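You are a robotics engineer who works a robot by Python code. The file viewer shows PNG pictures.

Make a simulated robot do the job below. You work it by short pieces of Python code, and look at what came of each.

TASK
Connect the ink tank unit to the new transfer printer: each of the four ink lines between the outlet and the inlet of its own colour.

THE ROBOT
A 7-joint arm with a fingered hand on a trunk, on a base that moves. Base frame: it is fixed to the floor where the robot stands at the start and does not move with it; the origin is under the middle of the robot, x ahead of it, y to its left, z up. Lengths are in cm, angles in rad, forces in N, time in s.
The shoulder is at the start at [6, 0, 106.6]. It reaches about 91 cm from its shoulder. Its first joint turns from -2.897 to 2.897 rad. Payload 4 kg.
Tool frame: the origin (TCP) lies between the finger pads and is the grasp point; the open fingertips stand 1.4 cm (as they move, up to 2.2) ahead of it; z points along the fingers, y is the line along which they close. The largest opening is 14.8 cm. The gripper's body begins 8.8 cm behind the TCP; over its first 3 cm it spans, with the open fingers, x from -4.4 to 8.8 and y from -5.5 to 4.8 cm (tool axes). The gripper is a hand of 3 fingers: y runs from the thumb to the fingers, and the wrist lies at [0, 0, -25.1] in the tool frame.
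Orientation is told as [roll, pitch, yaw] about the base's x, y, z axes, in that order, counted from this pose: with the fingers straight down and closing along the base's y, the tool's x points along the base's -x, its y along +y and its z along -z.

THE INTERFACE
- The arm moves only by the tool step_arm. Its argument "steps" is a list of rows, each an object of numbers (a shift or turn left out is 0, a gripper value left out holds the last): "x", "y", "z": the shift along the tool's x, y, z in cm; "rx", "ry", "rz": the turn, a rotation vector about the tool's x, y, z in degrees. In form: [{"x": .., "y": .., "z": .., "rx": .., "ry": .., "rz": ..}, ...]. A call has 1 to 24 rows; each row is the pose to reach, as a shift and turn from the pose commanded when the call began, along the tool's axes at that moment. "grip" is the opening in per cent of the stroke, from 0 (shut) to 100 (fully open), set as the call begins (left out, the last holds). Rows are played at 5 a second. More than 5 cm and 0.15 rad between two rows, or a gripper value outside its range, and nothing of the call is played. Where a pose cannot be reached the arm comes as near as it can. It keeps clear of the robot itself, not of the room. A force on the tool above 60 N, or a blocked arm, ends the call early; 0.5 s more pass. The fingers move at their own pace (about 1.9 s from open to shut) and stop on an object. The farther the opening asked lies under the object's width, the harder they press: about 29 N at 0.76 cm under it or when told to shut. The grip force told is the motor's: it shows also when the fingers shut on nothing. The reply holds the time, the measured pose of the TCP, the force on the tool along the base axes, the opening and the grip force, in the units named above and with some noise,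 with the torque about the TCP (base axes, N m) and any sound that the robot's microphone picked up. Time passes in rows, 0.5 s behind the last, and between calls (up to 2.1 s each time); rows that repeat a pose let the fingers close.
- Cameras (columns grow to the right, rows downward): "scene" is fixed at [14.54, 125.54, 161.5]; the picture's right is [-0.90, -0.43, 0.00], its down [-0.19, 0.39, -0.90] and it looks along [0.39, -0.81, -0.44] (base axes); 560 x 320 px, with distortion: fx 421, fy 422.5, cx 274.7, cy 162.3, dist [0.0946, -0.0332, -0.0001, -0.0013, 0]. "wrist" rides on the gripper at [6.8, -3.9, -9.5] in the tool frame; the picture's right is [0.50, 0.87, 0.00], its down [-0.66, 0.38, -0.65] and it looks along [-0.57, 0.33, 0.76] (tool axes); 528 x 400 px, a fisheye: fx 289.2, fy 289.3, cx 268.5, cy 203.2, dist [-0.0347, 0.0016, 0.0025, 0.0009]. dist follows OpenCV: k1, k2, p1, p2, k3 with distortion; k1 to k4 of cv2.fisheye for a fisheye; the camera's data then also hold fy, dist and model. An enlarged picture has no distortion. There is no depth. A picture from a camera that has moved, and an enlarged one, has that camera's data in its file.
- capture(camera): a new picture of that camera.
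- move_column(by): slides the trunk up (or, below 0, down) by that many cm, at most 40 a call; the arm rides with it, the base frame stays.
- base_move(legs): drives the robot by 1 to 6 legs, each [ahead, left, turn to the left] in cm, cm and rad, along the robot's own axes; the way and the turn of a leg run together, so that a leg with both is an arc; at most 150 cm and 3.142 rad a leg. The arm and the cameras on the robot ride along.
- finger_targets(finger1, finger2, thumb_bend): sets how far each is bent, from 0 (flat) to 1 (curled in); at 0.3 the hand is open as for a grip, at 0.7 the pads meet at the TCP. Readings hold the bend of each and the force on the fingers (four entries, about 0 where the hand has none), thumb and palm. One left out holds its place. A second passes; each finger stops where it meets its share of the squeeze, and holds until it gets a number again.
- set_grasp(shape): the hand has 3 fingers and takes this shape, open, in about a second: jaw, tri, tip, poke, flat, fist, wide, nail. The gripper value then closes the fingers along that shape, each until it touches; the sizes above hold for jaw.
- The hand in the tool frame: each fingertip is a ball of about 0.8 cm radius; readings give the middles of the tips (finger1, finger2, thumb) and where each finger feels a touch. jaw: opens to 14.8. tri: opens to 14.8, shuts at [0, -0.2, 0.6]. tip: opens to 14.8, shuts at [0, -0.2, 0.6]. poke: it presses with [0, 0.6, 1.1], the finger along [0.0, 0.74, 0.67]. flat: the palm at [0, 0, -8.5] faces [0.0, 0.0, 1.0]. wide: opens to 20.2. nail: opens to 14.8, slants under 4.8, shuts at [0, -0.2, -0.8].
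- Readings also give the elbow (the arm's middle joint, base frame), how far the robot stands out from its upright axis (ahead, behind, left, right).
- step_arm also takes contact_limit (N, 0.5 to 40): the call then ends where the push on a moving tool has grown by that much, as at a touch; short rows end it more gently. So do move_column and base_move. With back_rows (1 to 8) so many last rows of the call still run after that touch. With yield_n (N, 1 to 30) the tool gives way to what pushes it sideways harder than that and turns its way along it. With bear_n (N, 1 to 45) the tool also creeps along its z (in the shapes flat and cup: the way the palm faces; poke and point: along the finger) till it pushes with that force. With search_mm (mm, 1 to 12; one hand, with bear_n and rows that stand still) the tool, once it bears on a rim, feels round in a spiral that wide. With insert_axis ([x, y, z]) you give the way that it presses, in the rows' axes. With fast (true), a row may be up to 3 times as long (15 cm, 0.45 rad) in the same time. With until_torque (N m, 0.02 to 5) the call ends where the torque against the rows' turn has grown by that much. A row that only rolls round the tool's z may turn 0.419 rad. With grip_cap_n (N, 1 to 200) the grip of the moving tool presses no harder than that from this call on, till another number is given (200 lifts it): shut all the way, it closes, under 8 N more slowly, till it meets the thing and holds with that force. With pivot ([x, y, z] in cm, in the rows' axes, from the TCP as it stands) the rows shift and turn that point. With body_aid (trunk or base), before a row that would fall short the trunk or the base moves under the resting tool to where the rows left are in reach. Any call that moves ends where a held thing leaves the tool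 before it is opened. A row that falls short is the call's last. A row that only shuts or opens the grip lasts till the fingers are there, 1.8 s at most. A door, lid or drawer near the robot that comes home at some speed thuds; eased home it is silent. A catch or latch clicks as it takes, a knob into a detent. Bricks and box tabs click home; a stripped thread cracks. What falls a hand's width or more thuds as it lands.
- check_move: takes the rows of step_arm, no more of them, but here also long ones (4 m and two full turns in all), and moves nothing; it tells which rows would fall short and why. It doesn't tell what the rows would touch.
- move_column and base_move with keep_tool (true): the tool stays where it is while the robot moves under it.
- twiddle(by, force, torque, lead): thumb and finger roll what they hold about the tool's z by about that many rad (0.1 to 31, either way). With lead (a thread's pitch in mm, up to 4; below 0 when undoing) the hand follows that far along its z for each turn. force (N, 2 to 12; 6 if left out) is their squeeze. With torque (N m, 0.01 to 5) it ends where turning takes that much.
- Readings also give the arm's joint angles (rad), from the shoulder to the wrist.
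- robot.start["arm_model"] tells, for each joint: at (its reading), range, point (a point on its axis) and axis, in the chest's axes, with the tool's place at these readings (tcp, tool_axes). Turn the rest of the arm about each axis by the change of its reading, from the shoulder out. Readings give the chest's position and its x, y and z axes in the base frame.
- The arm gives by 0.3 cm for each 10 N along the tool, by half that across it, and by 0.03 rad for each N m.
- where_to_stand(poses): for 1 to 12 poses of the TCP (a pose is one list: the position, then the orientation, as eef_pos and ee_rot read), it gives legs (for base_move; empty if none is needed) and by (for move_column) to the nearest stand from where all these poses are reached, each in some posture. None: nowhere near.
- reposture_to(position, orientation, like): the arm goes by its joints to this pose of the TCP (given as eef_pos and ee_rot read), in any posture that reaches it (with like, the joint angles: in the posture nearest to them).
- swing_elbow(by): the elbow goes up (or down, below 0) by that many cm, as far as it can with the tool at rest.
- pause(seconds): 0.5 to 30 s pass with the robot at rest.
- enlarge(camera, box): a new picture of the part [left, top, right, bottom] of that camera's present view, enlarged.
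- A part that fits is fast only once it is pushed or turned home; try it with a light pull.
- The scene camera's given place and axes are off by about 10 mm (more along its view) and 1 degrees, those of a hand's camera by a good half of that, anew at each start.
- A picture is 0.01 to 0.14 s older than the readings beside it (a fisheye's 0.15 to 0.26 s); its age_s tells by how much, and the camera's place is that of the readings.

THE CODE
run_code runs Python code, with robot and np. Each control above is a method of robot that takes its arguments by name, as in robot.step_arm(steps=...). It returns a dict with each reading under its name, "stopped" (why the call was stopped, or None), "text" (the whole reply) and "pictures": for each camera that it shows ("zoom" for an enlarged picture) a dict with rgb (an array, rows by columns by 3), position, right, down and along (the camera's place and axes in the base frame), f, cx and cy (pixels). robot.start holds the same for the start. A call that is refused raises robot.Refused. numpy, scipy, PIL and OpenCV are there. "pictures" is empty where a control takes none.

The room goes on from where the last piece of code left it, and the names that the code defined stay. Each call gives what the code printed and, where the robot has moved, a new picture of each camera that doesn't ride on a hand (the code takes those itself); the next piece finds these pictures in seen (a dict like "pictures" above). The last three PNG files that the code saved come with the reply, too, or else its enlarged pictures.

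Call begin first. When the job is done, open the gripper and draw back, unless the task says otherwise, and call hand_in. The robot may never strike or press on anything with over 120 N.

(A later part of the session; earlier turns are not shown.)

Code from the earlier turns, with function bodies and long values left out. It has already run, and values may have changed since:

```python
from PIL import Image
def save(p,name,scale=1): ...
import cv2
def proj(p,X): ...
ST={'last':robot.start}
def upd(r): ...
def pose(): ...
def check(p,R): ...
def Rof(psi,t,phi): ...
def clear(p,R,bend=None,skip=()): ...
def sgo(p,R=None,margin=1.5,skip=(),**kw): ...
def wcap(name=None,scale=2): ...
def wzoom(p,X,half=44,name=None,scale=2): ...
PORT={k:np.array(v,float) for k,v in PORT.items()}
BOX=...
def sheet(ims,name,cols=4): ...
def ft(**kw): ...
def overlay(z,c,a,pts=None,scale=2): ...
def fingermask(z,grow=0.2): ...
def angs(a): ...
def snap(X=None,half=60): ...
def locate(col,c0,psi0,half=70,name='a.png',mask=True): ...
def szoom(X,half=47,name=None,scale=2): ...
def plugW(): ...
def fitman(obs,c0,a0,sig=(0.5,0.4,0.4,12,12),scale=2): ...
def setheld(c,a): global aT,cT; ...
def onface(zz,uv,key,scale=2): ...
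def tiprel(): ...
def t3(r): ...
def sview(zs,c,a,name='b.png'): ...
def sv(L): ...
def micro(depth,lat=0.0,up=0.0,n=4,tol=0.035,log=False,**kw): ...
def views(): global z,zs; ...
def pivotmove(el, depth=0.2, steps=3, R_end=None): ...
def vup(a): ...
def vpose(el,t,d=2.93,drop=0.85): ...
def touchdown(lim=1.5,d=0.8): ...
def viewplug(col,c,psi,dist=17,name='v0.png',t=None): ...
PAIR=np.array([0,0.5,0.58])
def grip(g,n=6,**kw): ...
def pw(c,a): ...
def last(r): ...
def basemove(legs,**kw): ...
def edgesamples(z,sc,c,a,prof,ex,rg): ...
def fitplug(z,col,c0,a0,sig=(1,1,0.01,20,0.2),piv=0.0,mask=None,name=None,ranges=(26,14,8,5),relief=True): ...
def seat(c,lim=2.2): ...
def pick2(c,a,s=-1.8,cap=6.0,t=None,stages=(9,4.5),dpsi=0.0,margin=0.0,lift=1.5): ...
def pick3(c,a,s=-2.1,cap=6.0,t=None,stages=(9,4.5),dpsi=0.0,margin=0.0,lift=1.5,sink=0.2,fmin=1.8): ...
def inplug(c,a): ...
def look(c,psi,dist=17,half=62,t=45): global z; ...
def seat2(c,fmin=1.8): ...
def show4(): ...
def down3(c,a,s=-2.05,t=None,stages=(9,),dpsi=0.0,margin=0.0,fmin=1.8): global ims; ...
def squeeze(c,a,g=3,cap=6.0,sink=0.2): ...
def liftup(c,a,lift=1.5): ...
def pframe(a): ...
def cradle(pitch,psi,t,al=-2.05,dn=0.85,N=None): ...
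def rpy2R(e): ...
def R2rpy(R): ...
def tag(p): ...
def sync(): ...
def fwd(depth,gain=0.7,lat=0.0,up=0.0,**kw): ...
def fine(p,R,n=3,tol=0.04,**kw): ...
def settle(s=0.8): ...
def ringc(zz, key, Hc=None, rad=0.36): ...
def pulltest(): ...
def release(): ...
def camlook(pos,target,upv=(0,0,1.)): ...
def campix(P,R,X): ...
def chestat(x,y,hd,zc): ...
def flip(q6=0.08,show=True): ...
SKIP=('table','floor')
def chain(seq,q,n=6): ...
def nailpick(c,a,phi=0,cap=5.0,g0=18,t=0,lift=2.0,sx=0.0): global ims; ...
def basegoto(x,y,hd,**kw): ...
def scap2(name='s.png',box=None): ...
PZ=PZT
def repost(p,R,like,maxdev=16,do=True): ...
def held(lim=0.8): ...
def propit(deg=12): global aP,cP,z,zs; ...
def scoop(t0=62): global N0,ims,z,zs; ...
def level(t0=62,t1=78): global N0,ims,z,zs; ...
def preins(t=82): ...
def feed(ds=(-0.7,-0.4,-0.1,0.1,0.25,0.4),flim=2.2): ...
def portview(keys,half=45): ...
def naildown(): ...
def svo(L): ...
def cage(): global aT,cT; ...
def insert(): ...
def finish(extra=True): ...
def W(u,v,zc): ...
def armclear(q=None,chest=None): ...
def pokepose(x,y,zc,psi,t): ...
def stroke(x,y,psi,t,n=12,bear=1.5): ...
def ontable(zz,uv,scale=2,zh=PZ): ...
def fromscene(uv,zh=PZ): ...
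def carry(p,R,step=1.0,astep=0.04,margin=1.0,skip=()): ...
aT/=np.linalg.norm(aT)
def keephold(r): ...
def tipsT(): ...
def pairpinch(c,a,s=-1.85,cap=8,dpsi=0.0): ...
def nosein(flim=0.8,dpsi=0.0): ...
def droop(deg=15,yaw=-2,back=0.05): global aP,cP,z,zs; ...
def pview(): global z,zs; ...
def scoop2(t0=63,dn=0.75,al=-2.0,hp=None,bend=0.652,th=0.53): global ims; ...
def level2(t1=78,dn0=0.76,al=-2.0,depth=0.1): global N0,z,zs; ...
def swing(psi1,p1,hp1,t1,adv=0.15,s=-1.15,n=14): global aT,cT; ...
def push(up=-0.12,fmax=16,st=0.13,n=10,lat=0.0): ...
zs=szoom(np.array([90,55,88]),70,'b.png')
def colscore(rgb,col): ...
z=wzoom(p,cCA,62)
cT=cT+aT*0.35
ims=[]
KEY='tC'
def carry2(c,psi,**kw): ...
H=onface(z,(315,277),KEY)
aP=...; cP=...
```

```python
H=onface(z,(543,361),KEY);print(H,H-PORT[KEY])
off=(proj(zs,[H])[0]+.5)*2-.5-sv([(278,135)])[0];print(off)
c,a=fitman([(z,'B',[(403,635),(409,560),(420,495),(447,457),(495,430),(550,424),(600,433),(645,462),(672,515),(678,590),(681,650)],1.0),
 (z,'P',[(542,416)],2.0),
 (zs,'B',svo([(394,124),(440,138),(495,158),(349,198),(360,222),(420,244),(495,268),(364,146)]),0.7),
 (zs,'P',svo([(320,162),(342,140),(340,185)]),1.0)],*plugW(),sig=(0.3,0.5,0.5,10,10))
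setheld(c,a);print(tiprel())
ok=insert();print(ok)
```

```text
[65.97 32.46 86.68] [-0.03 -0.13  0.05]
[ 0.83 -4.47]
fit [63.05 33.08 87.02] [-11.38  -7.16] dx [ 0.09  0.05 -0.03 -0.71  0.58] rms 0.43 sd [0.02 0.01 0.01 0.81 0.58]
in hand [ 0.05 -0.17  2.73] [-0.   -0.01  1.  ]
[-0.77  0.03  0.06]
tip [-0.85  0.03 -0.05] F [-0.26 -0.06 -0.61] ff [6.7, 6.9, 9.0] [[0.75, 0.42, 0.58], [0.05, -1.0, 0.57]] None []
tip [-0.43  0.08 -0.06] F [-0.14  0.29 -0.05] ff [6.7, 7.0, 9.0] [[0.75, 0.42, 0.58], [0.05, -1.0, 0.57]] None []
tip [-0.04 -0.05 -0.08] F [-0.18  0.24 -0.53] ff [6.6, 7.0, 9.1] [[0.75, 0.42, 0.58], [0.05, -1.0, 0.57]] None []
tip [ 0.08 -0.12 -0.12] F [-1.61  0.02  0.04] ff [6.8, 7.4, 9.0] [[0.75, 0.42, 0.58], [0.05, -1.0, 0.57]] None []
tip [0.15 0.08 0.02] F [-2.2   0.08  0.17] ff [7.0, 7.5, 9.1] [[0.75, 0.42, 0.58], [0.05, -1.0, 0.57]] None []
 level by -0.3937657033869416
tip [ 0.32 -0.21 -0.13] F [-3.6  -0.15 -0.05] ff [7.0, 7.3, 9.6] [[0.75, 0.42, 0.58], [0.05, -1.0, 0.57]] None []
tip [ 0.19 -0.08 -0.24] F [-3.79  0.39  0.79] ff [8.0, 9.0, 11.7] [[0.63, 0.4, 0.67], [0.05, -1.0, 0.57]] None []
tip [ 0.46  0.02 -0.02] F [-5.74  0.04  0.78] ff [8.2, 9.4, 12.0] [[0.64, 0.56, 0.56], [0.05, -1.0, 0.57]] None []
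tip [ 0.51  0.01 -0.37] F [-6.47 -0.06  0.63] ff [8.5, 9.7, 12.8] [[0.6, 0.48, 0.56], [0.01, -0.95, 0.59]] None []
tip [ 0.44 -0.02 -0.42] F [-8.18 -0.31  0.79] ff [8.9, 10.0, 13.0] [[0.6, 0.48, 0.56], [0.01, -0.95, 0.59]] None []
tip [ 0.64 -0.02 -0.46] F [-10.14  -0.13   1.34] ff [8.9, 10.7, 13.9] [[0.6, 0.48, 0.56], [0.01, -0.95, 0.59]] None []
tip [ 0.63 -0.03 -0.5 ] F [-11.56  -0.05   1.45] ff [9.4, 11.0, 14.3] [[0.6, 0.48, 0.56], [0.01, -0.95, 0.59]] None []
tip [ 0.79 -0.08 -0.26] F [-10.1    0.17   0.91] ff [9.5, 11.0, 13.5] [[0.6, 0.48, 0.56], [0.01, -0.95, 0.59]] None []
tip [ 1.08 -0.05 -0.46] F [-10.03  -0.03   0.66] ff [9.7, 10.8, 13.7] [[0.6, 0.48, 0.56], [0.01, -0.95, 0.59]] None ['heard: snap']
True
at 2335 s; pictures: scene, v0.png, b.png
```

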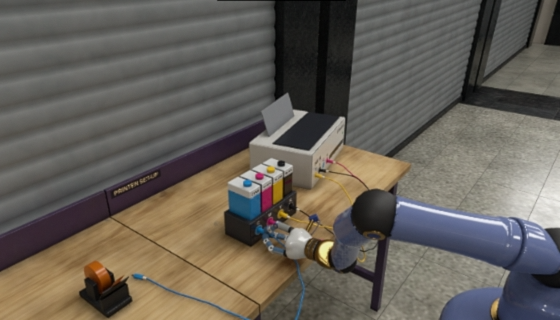

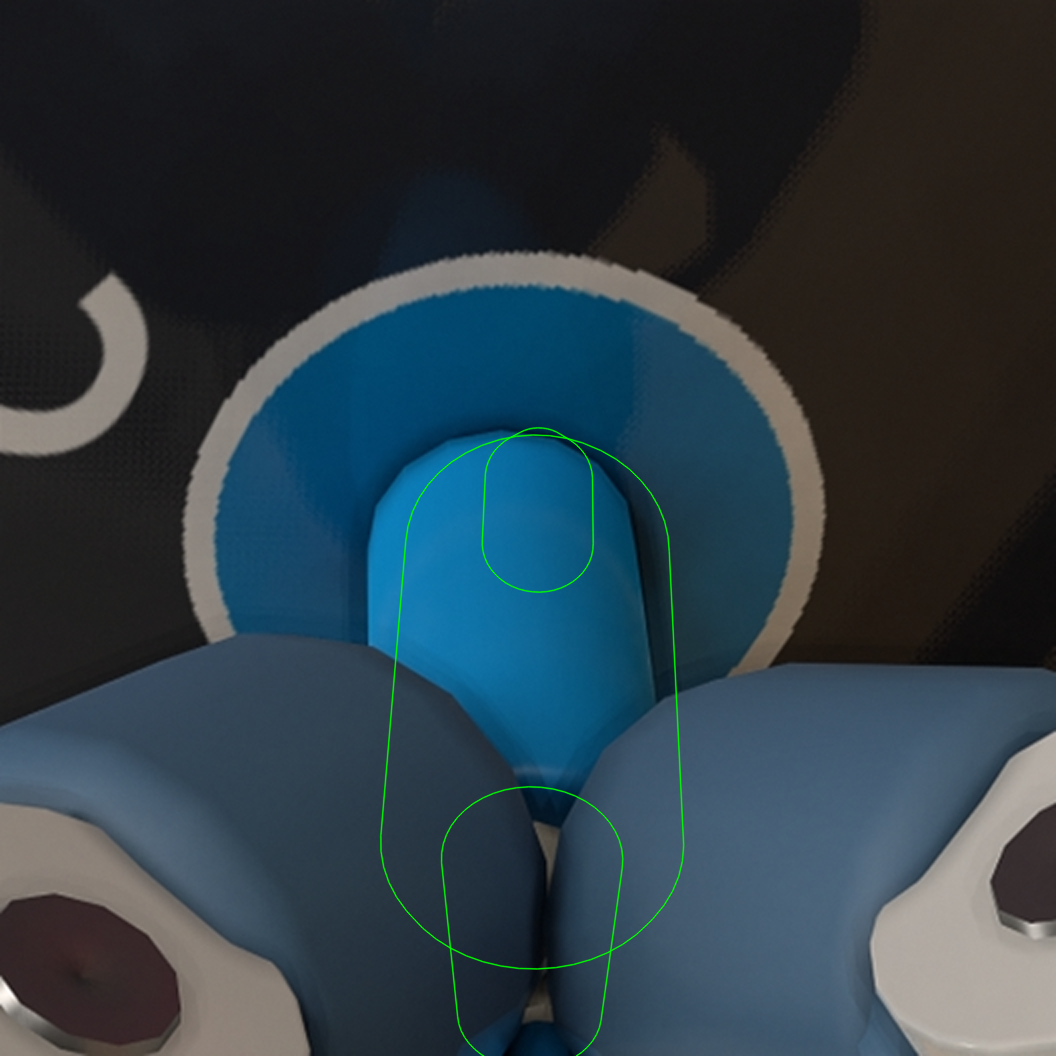

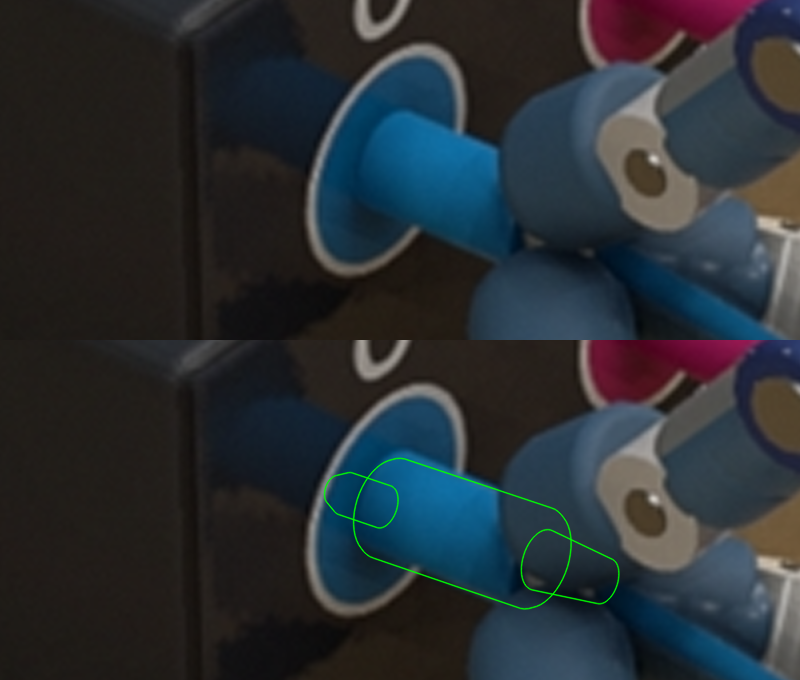

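```python
finish();portview(['tC','tM','tY']);zq=szoom(np.array([88,62,PZ]),60,'v0.png')
```

```text
tip [ 1.11 -0.06 -0.45] F [-12.17  -0.09   0.05] ff [10.1, 11.3, 14.4] [[0.6, 0.48, 0.56], [0.01, -0.95, 0.59]] None []
  pull [ 1.08 -0.05 -0.46] [-7.79 -0.07  0.08]
  pull [ 1.05 -0.05 -0.46] [-4.45 -0.44  0.13]
  pull [ 0.9  -0.04 -0.43] [-0.95 -0.6  -0.64]
  pull [ 0.9  -0.04 -0.44] [-0.37 -0.82  0.  ]
  pull [ 0.87 -0.07 -0.46] [1.35 0.51 0.27]
None
at 2347 s; pictures: scene, b.png, a.png, v0.png
```

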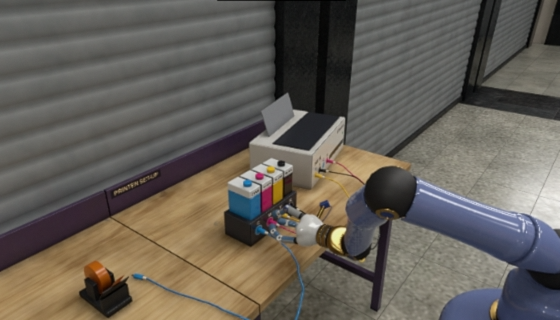

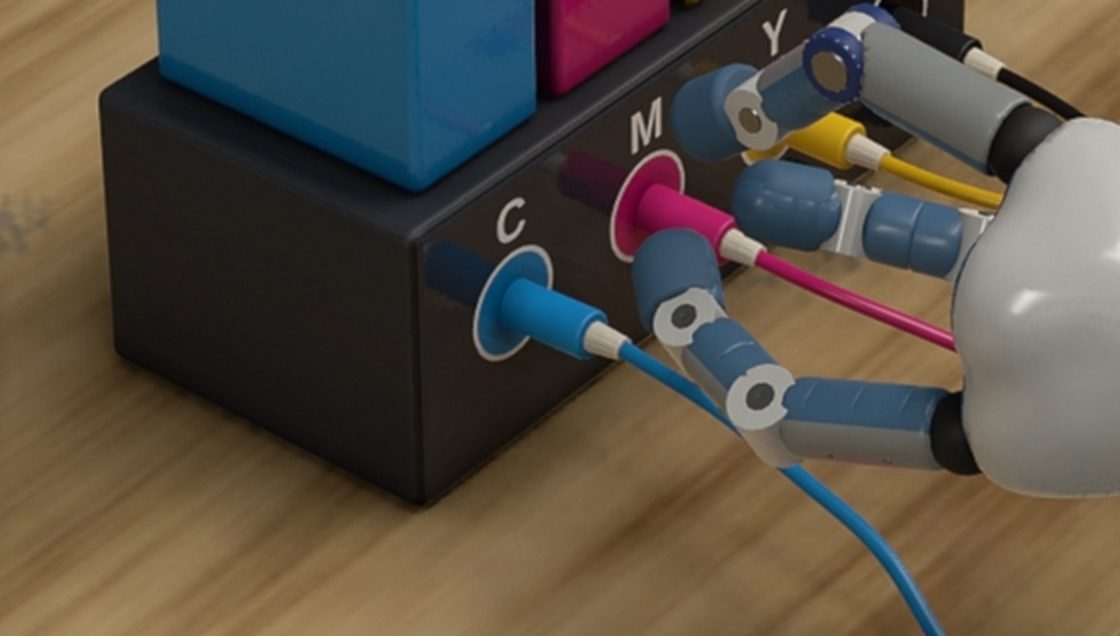

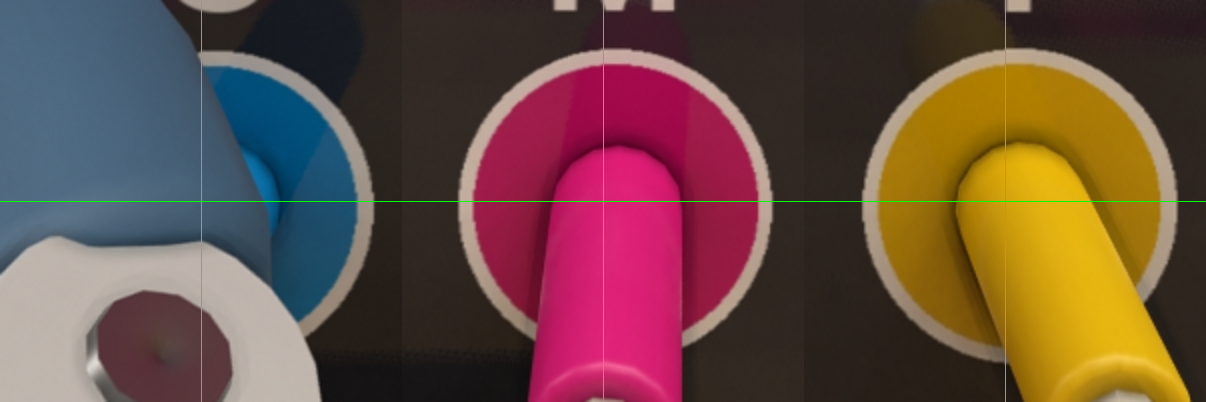

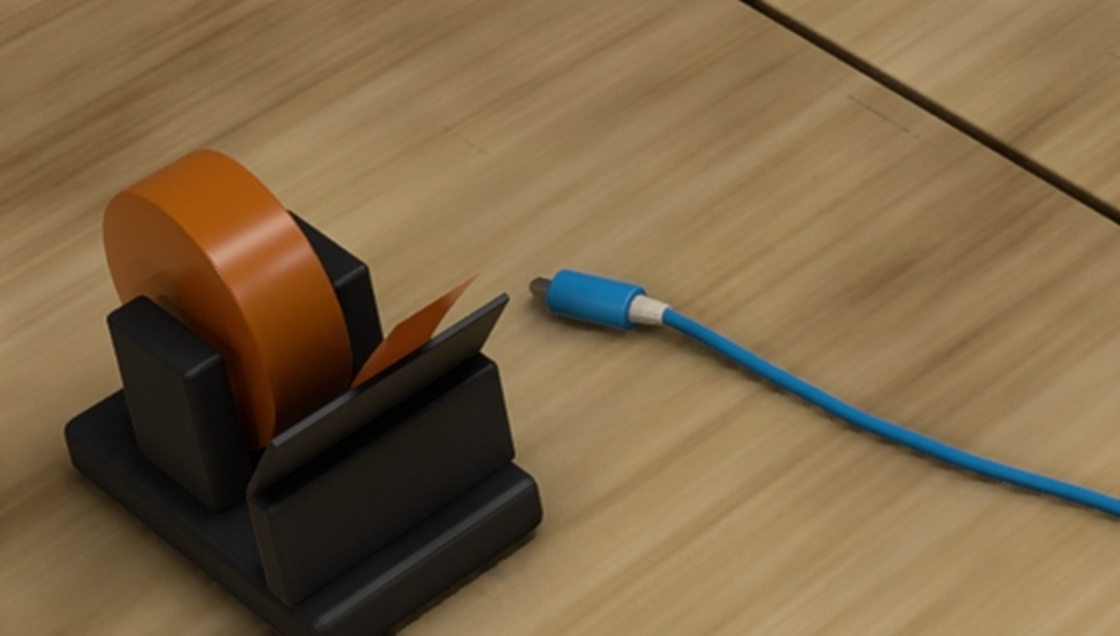

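```python
p1=ontable(zq,(531,287),2);p2=ontable(zq,(668,316),2);a0=(p1-p2)/np.linalg.norm(p1-p2);c0=p1-2.23*a0;print(c0,angs(a0))
print([ontable(zq,u,2,82.05) for u in [(540,520),(330,635),(68,465)]],BOX.keys())
r=sgo([54,36,100],Rof(-8,55,-90),quiet=True,skip=('table',))
r=sgo([54,48,104],Rof(10,10,-150),quiet=True);print(r['joint angles'])
r=upd(robot.set_grasp(shape='nail'));grip(18)
r=basegoto(19,54,0);print(armclear(),r['joint angles'])
R=Rof(angs(a0)[0],0,180);print(check(c0+[0,0,-0.5],R)[:60],clear(c0,R,skip=SKIP))
r=sgo(c0+[0,0,6]+a0*1.0,R,quiet=True);settle(0.6);print(r['joint angles'],armclear())
p=wcap();z=wzoom(p,c0,62)
c,a=fitplug(z,'C',c0.copy(),a0.copy(),mask=fingermask(z,0.15),name='a.png',ranges=(30,20,12,7,5))[:2];print(c,angs(a))
```

```text
[87.45 60.86 82.7 ] [10.67  0.  ]
[array([83.28, 67.83, 82.05]), array([85.32, 73.52, 82.05]), array([96.66, 72.16, 82.05])] dict_keys(['tank', 'bottles', 'printer', 'tray', 'table', 'board', 'wall', 'legR', 'legL', 'floor'])
[0.063, 0.614, 0.213, 1.281, -0.127, 1.091, -2.122]
base [18.36, 54.08, -0.007] [18.79, 54.29, 109.88] None [82.86, 58.54, 104.09]
(31.4, 'bottles') [0.063, 0.614, 0.213, 1.283, -0.127, 1.087, -2.124]
every row is in reach
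fingertips at the last pose, as now be (20.26, 'tank', 4)
[-0.079, 1.141, 0.093, 0.761, -0.089, 1.241, -1.614] (23.8, 'bottles')
fit [87.52 60.74 82.7 ] [9.36 0.  ] dx [ 0.04  0.13 -0.    1.3   0.  ] n [110, 31] med 1.18
[87.52 60.74 82.7 ] [9.36 0.  ]
at 2361 s; pictures: scene, a.png
```

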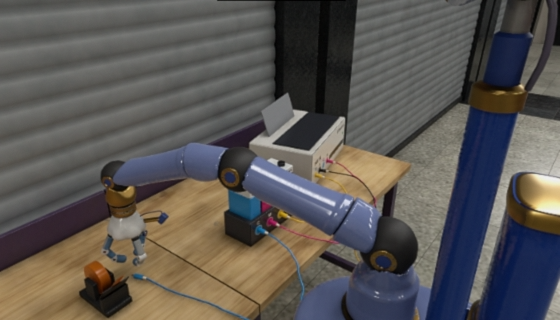

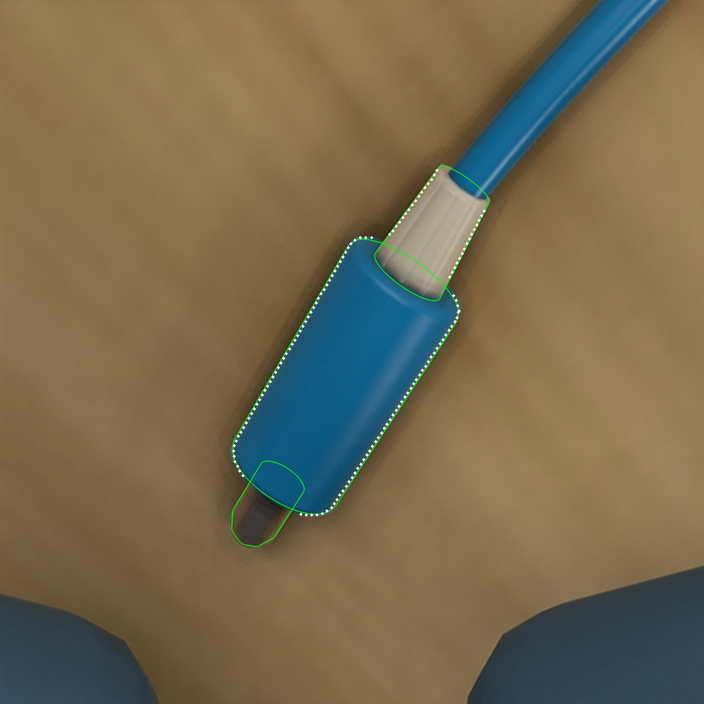

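```python
zq=szoom(np.array([53,-16,83]),47,'b.png');cCB,aCB=c.copy(),a.copy()
im=cv2.resize(np.asarray(zq['rgb']).astype(np.uint8),None,fx=2,fy=2,interpolation=cv2.INTER_CUBIC)
for x in range(40,65,5):
    u=(proj(zq,[[x,y,82.05] for y in (-35,5)])+.5)*2-.5;cv2.line(im,tuple(u[0].astype(int)),tuple(u[1].astype(int)),(0,255,0),1);cv2.putText(im,str(x),tuple((u[0]*0.3+u[1]*0.7).astype(int)),0,0.5,(0,0,0),1)
for y in range(-35,6,5):
    u=(proj(zq,[[x,y,82.05] for x in (40,63)])+.5)*2-.5;cv2.line(im,tuple(u[0].astype(int)),tuple(u[1].astype(int)),(0,255,255),1);cv2.putText(im,str(y),tuple(u[0].astype(int)),0,0.5,(255,255,255),1)
Image.fromarray(im).save('a.png')
```

```text
at 2361 s; pictures: b.png, a.png
```

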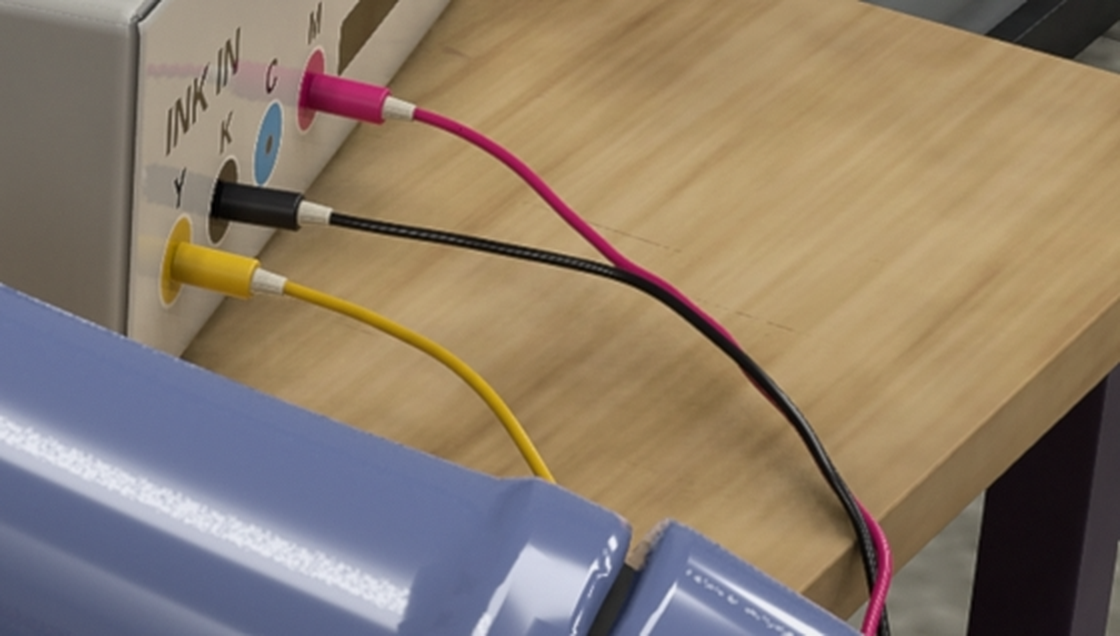

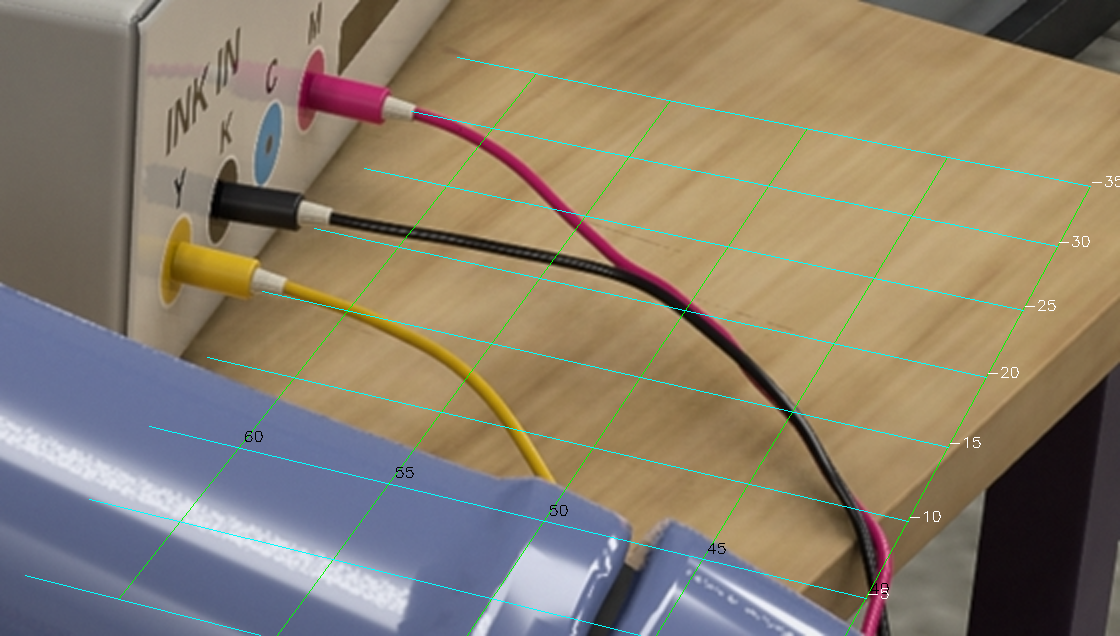

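```python
nailpick(cCB,aCB,phi=180,sx=0.0);grip(0,5,grip_cap_n=7.5);assert held()
Rv=Rof(0,0,180)
carry([84,56,85],Rv,skip=SKIP)
basemove([[-22,0,0]]);assert held()
carry([55,43,90],Rv,skip=('table',));print(armclear());z=snap(plugW()[0],70);save(z,'v0.png',1)
```

```text
open 2.69 lat [ 1.41  1.5  -1.69] along [-1.91  1.84  0.05] up [0.65 0.67 0.68] ff [0.0, 0.0, 0.0] F [0.23, 0.26, 0.38]
None [87.61, 61.14, 81.95]
   open 2.71 lat [ 1.32  1.4  -1.78] along [-1.71  2.05  0.25] up [0.03 0.04 0.06] ff [1.5, 1.6, 0.8] F [-0.11, -0.22, 1.72]
None [87.58, 61.11, 81.91]
   open 1.66 lat [ 1.09  1.19 -1.28] along [-1.    1.55  0.15] up [0.08 0.16 0.2 ] ff [2.4, 3.9, 7.1] F [0.14, -0.32, 2.9]
open 1.66 [[1.21, 0.71, -0.88], [-1.34, 0.8, -0.96], [0.06, -1.66, -0.99]] ff [2.4, 3.9, 7.1] gf 5.0 [[1.19, 0.13, -0.86], [-1.23, 0.24, -0.76], [0.04, -1.22, -0.67]] [0.14, -0.32, 2.9] None
in hand [ 0.21 -0.38 -0.8 ] [-1. -0. -0.]
None
open 1.61 [[1.34, 0.74, -0.88], [-1.29, 0.68, -0.88], [-0.02, -1.75, -0.85]] ff [2.0, 3.0, 4.9] gf 4.9 [[1.22, 0.12, -0.86], [-1.1, 0.11, -0.78], [-0.04, -1.13, -0.8]] [0.06, 0.05, 0.23] None
  held? [3.6, 4.7, 8.0] [[1.14, 0.11, -0.86], [-1.2, 0.03, -0.92], [0.06, -1.16, -0.88]] [87.6 61.2 83.8] [-0.08  1.17  0.09  0.85 -0.09  1.12 -1.58]
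  held? [3.6, 4.7, 8.2] [[1.18, 0.03, -0.96], [-1.1, 0.07, -0.81], [-0.08, -1.14, -0.85]] [84. 56. 85.] [ 0.    1.    0.07  1.15 -0.06  1.   -1.51]
base [-2.86, 54.13, -0.005] [-3.19, 54.34, 109.9] None [62.1, 55.98, 85.05]
  held? [3.5, 4.8, 8.2] [[1.16, -0.01, -0.9], [-1.07, 0.05, -0.88], [-0.01, -1.11, -0.86]] [62.1 56.  85. ] [ 0.    1.    0.07  1.16 -0.06  0.98 -1.51]
  held? [3.7, 4.7, 8.2] [[1.21, 0.01, -0.89], [-1.14, 0.11, -0.91], [0.03, -1.02, -0.9]] [55.  42.9 90. ] [ 0.26  0.75  0.08  1.48 -0.07  0.92 -1.74]
(14.7, 'bottles')
at 2382 s; pictures: scene, a.png, v0.png
```

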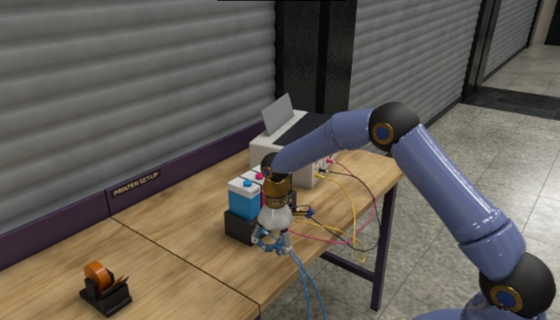

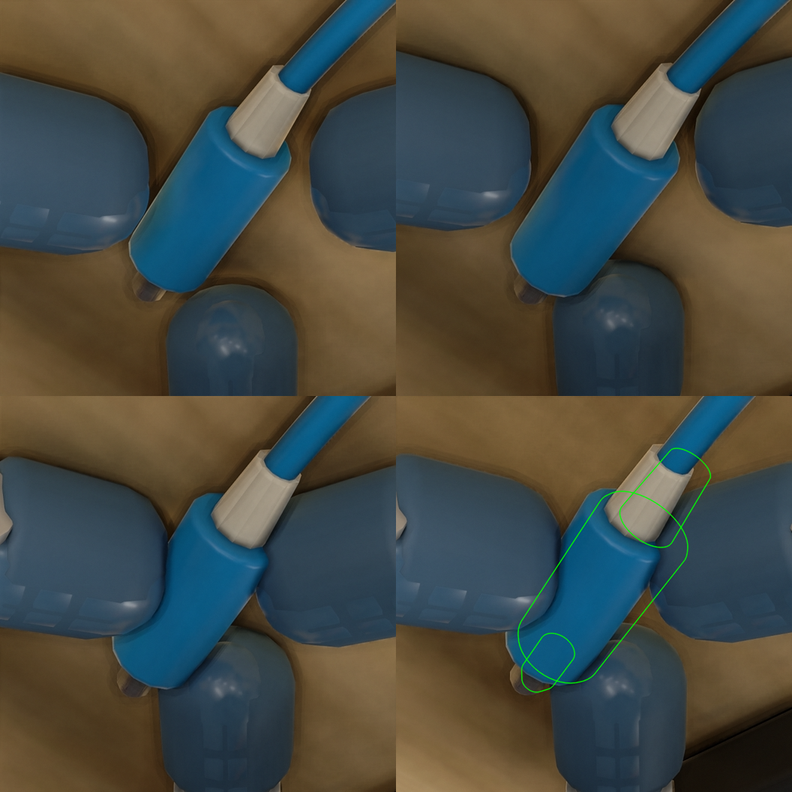

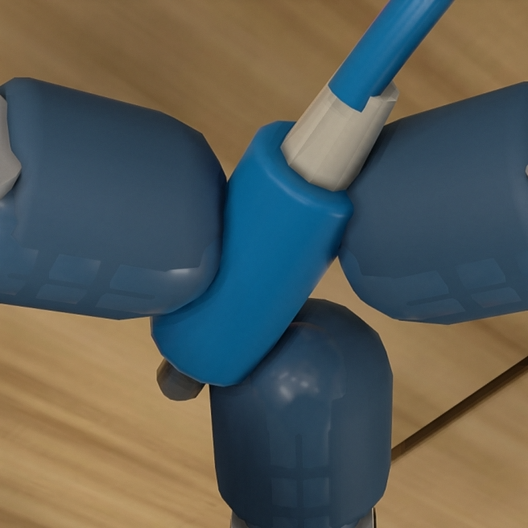

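```python
carry([54,41,90.5],Rv,skip=('table',))
for d in (-20,-20,-12):
    r=basemove([[0,d,0]]);assert held()
print(pose()[0]);zs=szoom(np.array([48,8,78]),110,'b.png')
```

```text
held? [3.7, 4.7, 8.2] [[1.27, 0.05, -0.9], [-1.19, 0.09, -0.88], [-0.04, -1.14, -0.97]] [54.1 41.3 90.3] [ 0.3   0.72  0.08  1.52 -0.07  0.9  -1.77]
base [-2.82, 34.11, -0.009] [-3.18, 34.29, 109.78] None [54.06, 21.32, 90.38]
  held? [3.6, 4.9, 8.3] [[1.13, 0.08, -0.85], [-1.14, 0.04, -0.9], [-0.05, -1.07, -0.93]] [54.1 21.3 90.4] [ 0.3   0.73  0.08  1.51 -0.07  0.9  -1.77]
base [-3.4, 14.43, -0.002] [-3.25, 14.3, 109.9] None [53.97, 1.13, 90.42]
  held? [3.8, 4.8, 8.5] [[1.22, 0.0, -0.88], [-1.12, 0.04, -0.88], [-0.02, -1.12, -0.9]] [54.   1.1 90.4] [ 0.3   0.73  0.08  1.51 -0.07  0.9  -1.77]
base [-3.29, 2.39, -0.004] [-3.32, 2.11, 109.88] None [53.99, -10.93, 90.44]
  held? [3.8, 4.9, 8.5] [[1.23, -0.06, -0.89], [-1.09, 0.14, -0.92], [-0.01, -1.07, -0.83]] [ 54.  -10.9  90.4] [ 0.3   0.73  0.08  1.51 -0.07  0.9  -1.77]
[ 53.99 -10.93  90.44]
at 2388 s; pictures: scene, b.png
```

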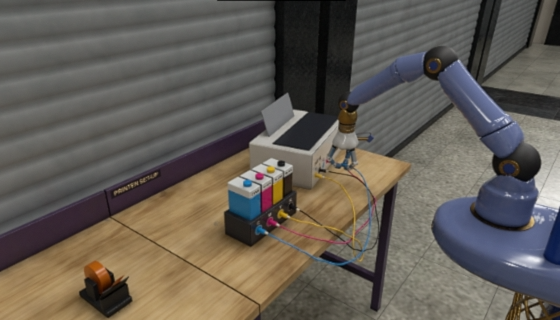

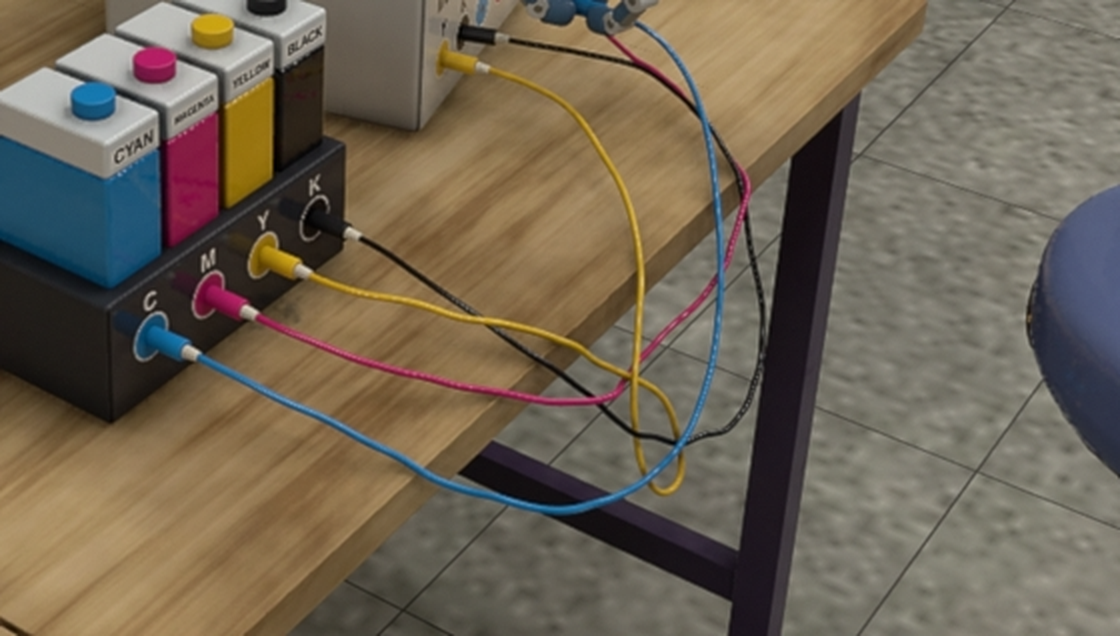

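```python
r=basemove([[0,-10,0]]);assert held()
carry([53.5,-28,89],Rof(-25,0,180),skip=('table',),step=0.7);print(ST['last']['ft_force'])
zs=szoom(np.array([48,0,80]),110,'b.png');z=snap(plugW()[0],70);save(z,'v0.png',1)
```

```text
base [-3.52, -7.59, -0.003] [-3.22, -8.01, 109.87] None [53.95, -21.05, 90.39]
  held? [3.9, 4.8, 8.5] [[1.21, 0.03, -0.87], [-1.07, 0.02, -0.9], [-0.07, -1.15, -0.95]] [ 54.  -21.   90.4] [ 0.3   0.73  0.08  1.51 -0.07  0.9  -1.77]
  held? [4.0, 4.8, 8.7] [[1.25, 0.11, -0.89], [-1.07, 0.05, -1.01], [-0.03, -1.1, -0.91]] [ 53.5 -27.8  89. ] [ 0.36  0.79 -0.02  1.43  0.02  0.92 -1.52]
[1.0, 1.1, 1.0]
at 2393 s; pictures: scene, b.png, v0.png
```

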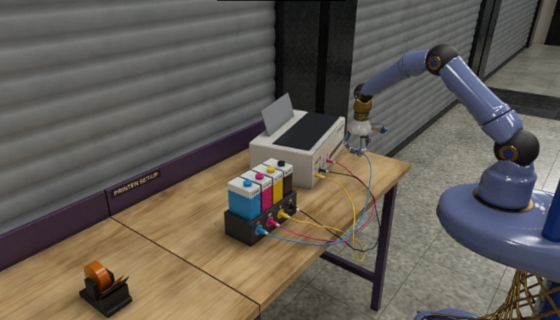

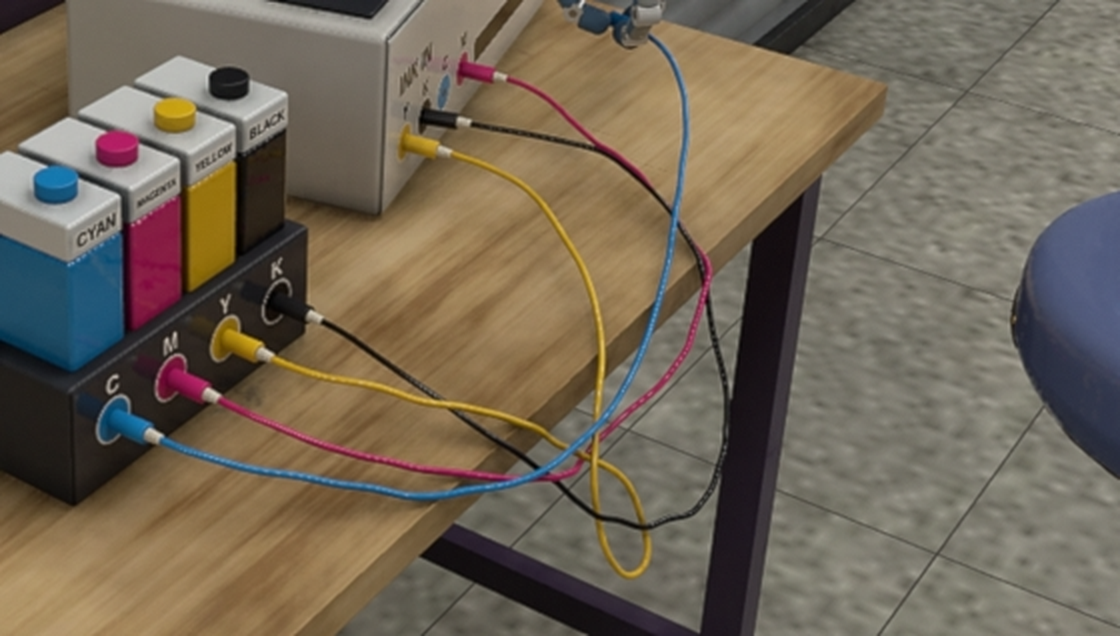

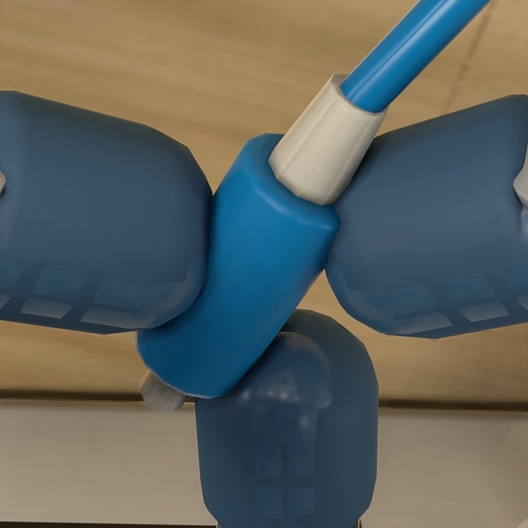

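```python
carry([54,-30,84.5],Rof(-22,0,180),skip=('table',),step=0.7)
c,a,z1=naildown();print(c,angs(a))
c,a=locate('C',c,-30,half=62,name='a.png',mask=True)[:2];print(c,angs(a));cCB,aCB=c.copy(),a.copy()
zs=szoom(np.array([52,-22,83]),55,'b.png')
```

```text
held? [4.4, 4.6, 8.8] [[1.18, 0.08, -0.89], [-1.14, 0.04, -0.87], [-0.01, -1.1, -0.9]] [ 54.  -30.   84.4] [ 0.4   0.91 -0.    1.37  0.    0.86 -1.59]
[ 53.99 -30.03  82.17] None
[ 53.65 -30.3   82.7 ] [-22.26   0.  ]
fit [ 53.33 -30.55  82.7 ] [-49.25   0.  ] dx [-0.09 -0.01 -0.    1.93  0.  ] n [116, 34] med 0.78
[ 53.33 -30.55  82.7 ] [-49.25   0.  ]
at 2404 s; pictures: scene, a.png, b.png
```

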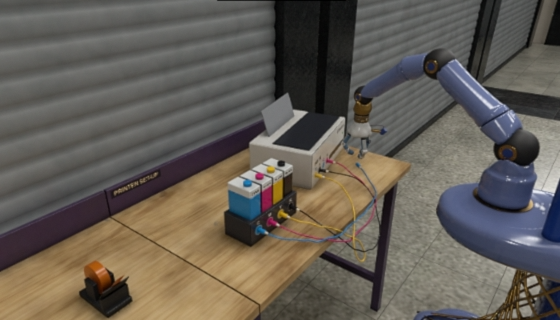

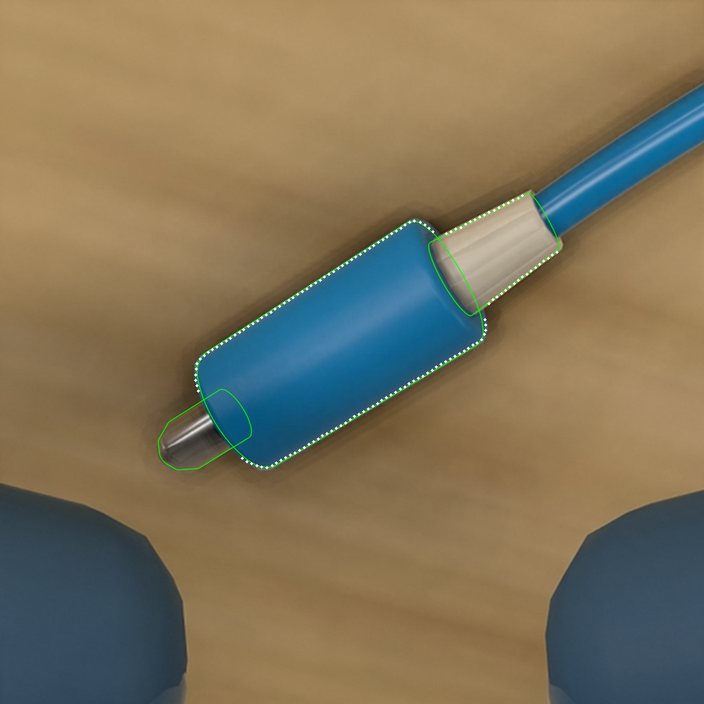

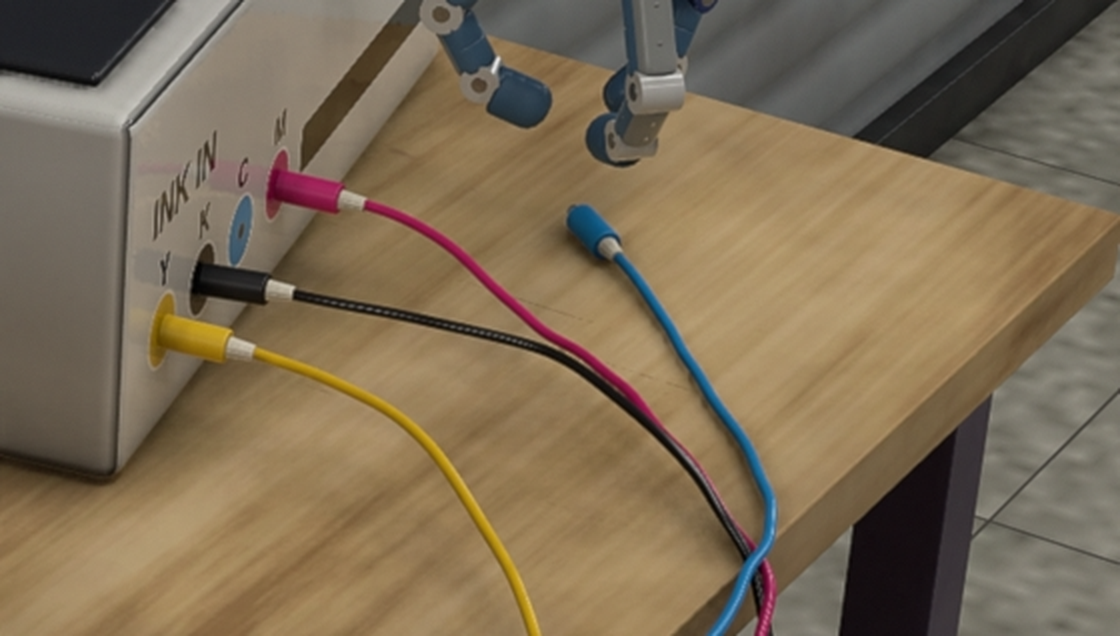

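```python
r=sgo([51,-27,102],quiet=True,skip=('table',))
r=upd(robot.set_grasp(shape='tip'));grip(16)
r=basegoto(-13,-12,0)
repost([45,-26,104],Rof(-40,50,-90),[-0.8,0.6,-0.8,2.1,-0.3,-0.1,-2.0],maxdev=19)
look(cCB,-49,t=48);print(ST['last']['joint angles'],ST['last']['chest position'],armclear())
p=wcap();z=wzoom(p,cCB,62)
c,a=fitplug(z,'C',cCB.copy(),aCB.copy(),mask=fingermask(z,0.15),name='a.png',ranges=(20,12,7,5))[:2];print(c,angs(a))
R=Rof(angs(a)[0],48,-90);P=c-1.9*a+[0,0,0.2]-R@PAIR
print(clear(P,R,skip=SKIP),check(P,R)[:60])
```

```text
base [-12.46, -12.6, 0.004] [-12.54, -12.49, 109.87] None [41.64, -31.6, 101.88]
q [ 0.39  0.55  0.02  1.44 -0.01  1.15 -1.55] -> [-0.95  0.55 -1.19  2.14 -0.38  0.06 -2.06] 0.0 dev 5.5 clear (13.69, 'table', 5)
[-0.944, 0.538, -1.182, 2.138, -0.518, 0.056, -1.929] None
[-0.661, 1.049, -0.888, 1.866, -0.332, 0.009, -1.676] [-12.58, -12.4, 109.85] (17.1, 'table')
fit [ 53.39 -30.52  82.7 ] [-49.27   0.01] dx [ 0.02 -0.07 -0.    0.02  0.01] n [99, 12] med 1.24
[ 53.39 -30.52  82.7 ] [-49.27   0.01]
(6.82, 'legR', 8) every row is in reach
fingertips at the last pose, as now be
at 2416 s; pictures: scene, v1.png, a.png
```

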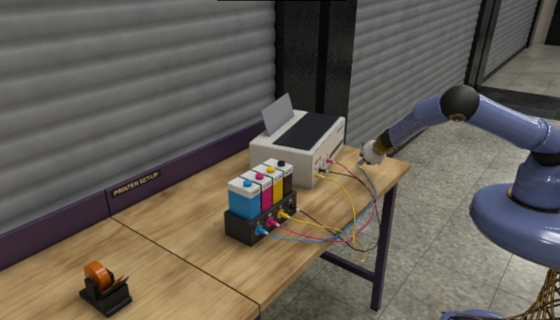

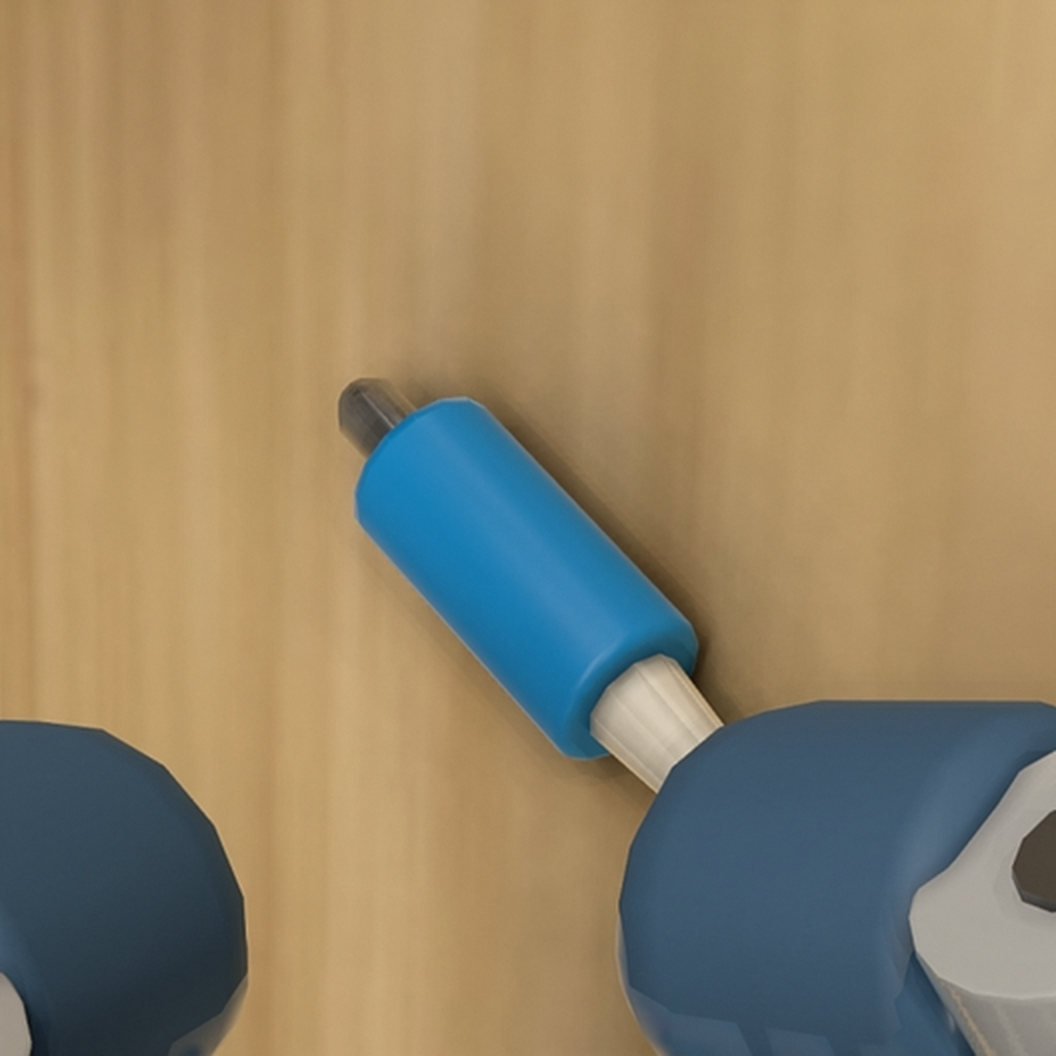

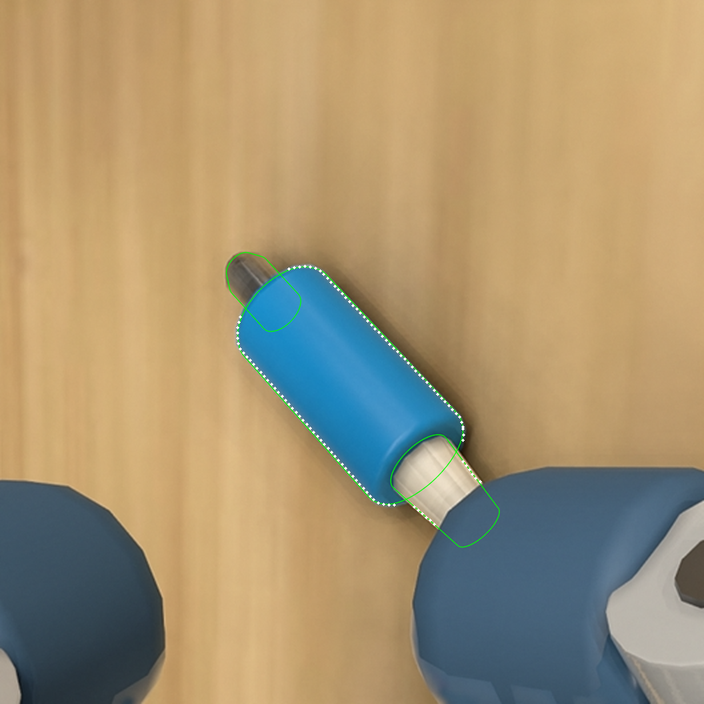

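```python
pairpinch(c,a,s=-1.85,cap=7.5)
cT=cT+aT*0.3
for i in range(2):
    r=settle(1.5);t3(r)
z=snap(plugW()[0]+plugW()[1]*1.2,50);Image.fromarray(overlay(z,*plugW())).save('v0.png')
```

```text
open 2.32 lat [-1.71  1.64 -0.06] along [-2.27 -2.2  -0.15] up [0.64 0.66 2.91] ff [0.0, 0.0, 0.0] F [0.17, 0.01, 0.17]
   open 2.31 lat [-1.79  1.62 -0.15] along [-2.42 -2.39 -0.35] up [0.22 0.14 2.41] ff [1.8, 1.7, 0.0] F [0.37, -0.24, 3.03]
   open 1.03 lat [-1.32  0.91 -0.17] along [-2.01 -1.96 -0.77] up [0.28 0.32 1.77] ff [2.8, 1.3, 0.1] F [0.31, -0.54, 4.0]
   open 0.86 lat [-1.24  0.87 -0.12] along [-2.09 -2.11 -0.72] up [0.21 0.21 1.82] ff [3.5, 1.9, 0.0] F [0.97, -0.43, 3.86]
   open 0.67 lat [-1.    0.73 -0.13] along [-1.9  -1.85 -0.75] up [0.22 0.23 1.72] ff [5.7, 3.2, 0.0] F [-1.09, 0.46, 3.3]
   open 0.65 lat [-1.04  0.71 -0.14] along [-1.91 -1.95 -0.7 ] up [0.2  0.13 1.75] ff [4.6, 3.1, 0.0] F [-0.7, 1.15, 2.0]
   open 0.77 lat [-1.3   0.36 -0.12] along [-1.85 -1.88 -0.69] up [0.15 0.5  1.75] ff [3.9, 3.0, 0.1] F [0.62, 0.72, 2.32]
open 0.77 [[1.16, 0.51, 0.74], [-0.5, 0.27, 0.48], [-0.02, -1.46, 0.54]] ff [3.9, 3.0, 0.1] gf 3.2 [[0.69, 0.71, 1.3], [-0.06, 0.52, 1.16], None] [0.62, 0.72, 2.32] None
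in hand [-0.14 -0.61  2.22] [ 0.   -0.67  0.75]
open 0.93 [[1.2, 0.71, 0.79], [-0.48, 0.33, 0.53], [-0.02, -1.46, 0.54]] ff [2.0, 2.5, 0.0] gf 2.0 [[0.61, 0.67, 1.12], [0.01, 0.72, 1.2], None] [0.06, 0.23, -0.5] None
open 0.93 [[1.2, 0.71, 0.79], [-0.48, 0.33, 0.53], [-0.02, -1.46, 0.54]] ff [2.0, 2.5, 0.0] gf 2.0 [[0.7, 0.74, 1.11], [-0.11, 0.74, 1.23], None] [-0.15, 0.28, -0.17] None
open 0.93 [[1.2, 0.71, 0.79], [-0.48, 0.33, 0.53], [-0.02, -1.46, 0.54]] ff [2.0, 2.5, 0.0] gf 2.3 [[0.53, 0.73, 1.12], [-0.05, 0.67, 1.25], None] [-0.06, 0.2, -0.13] None
at 2446 s; pictures: scene, a.png, v0.png
```

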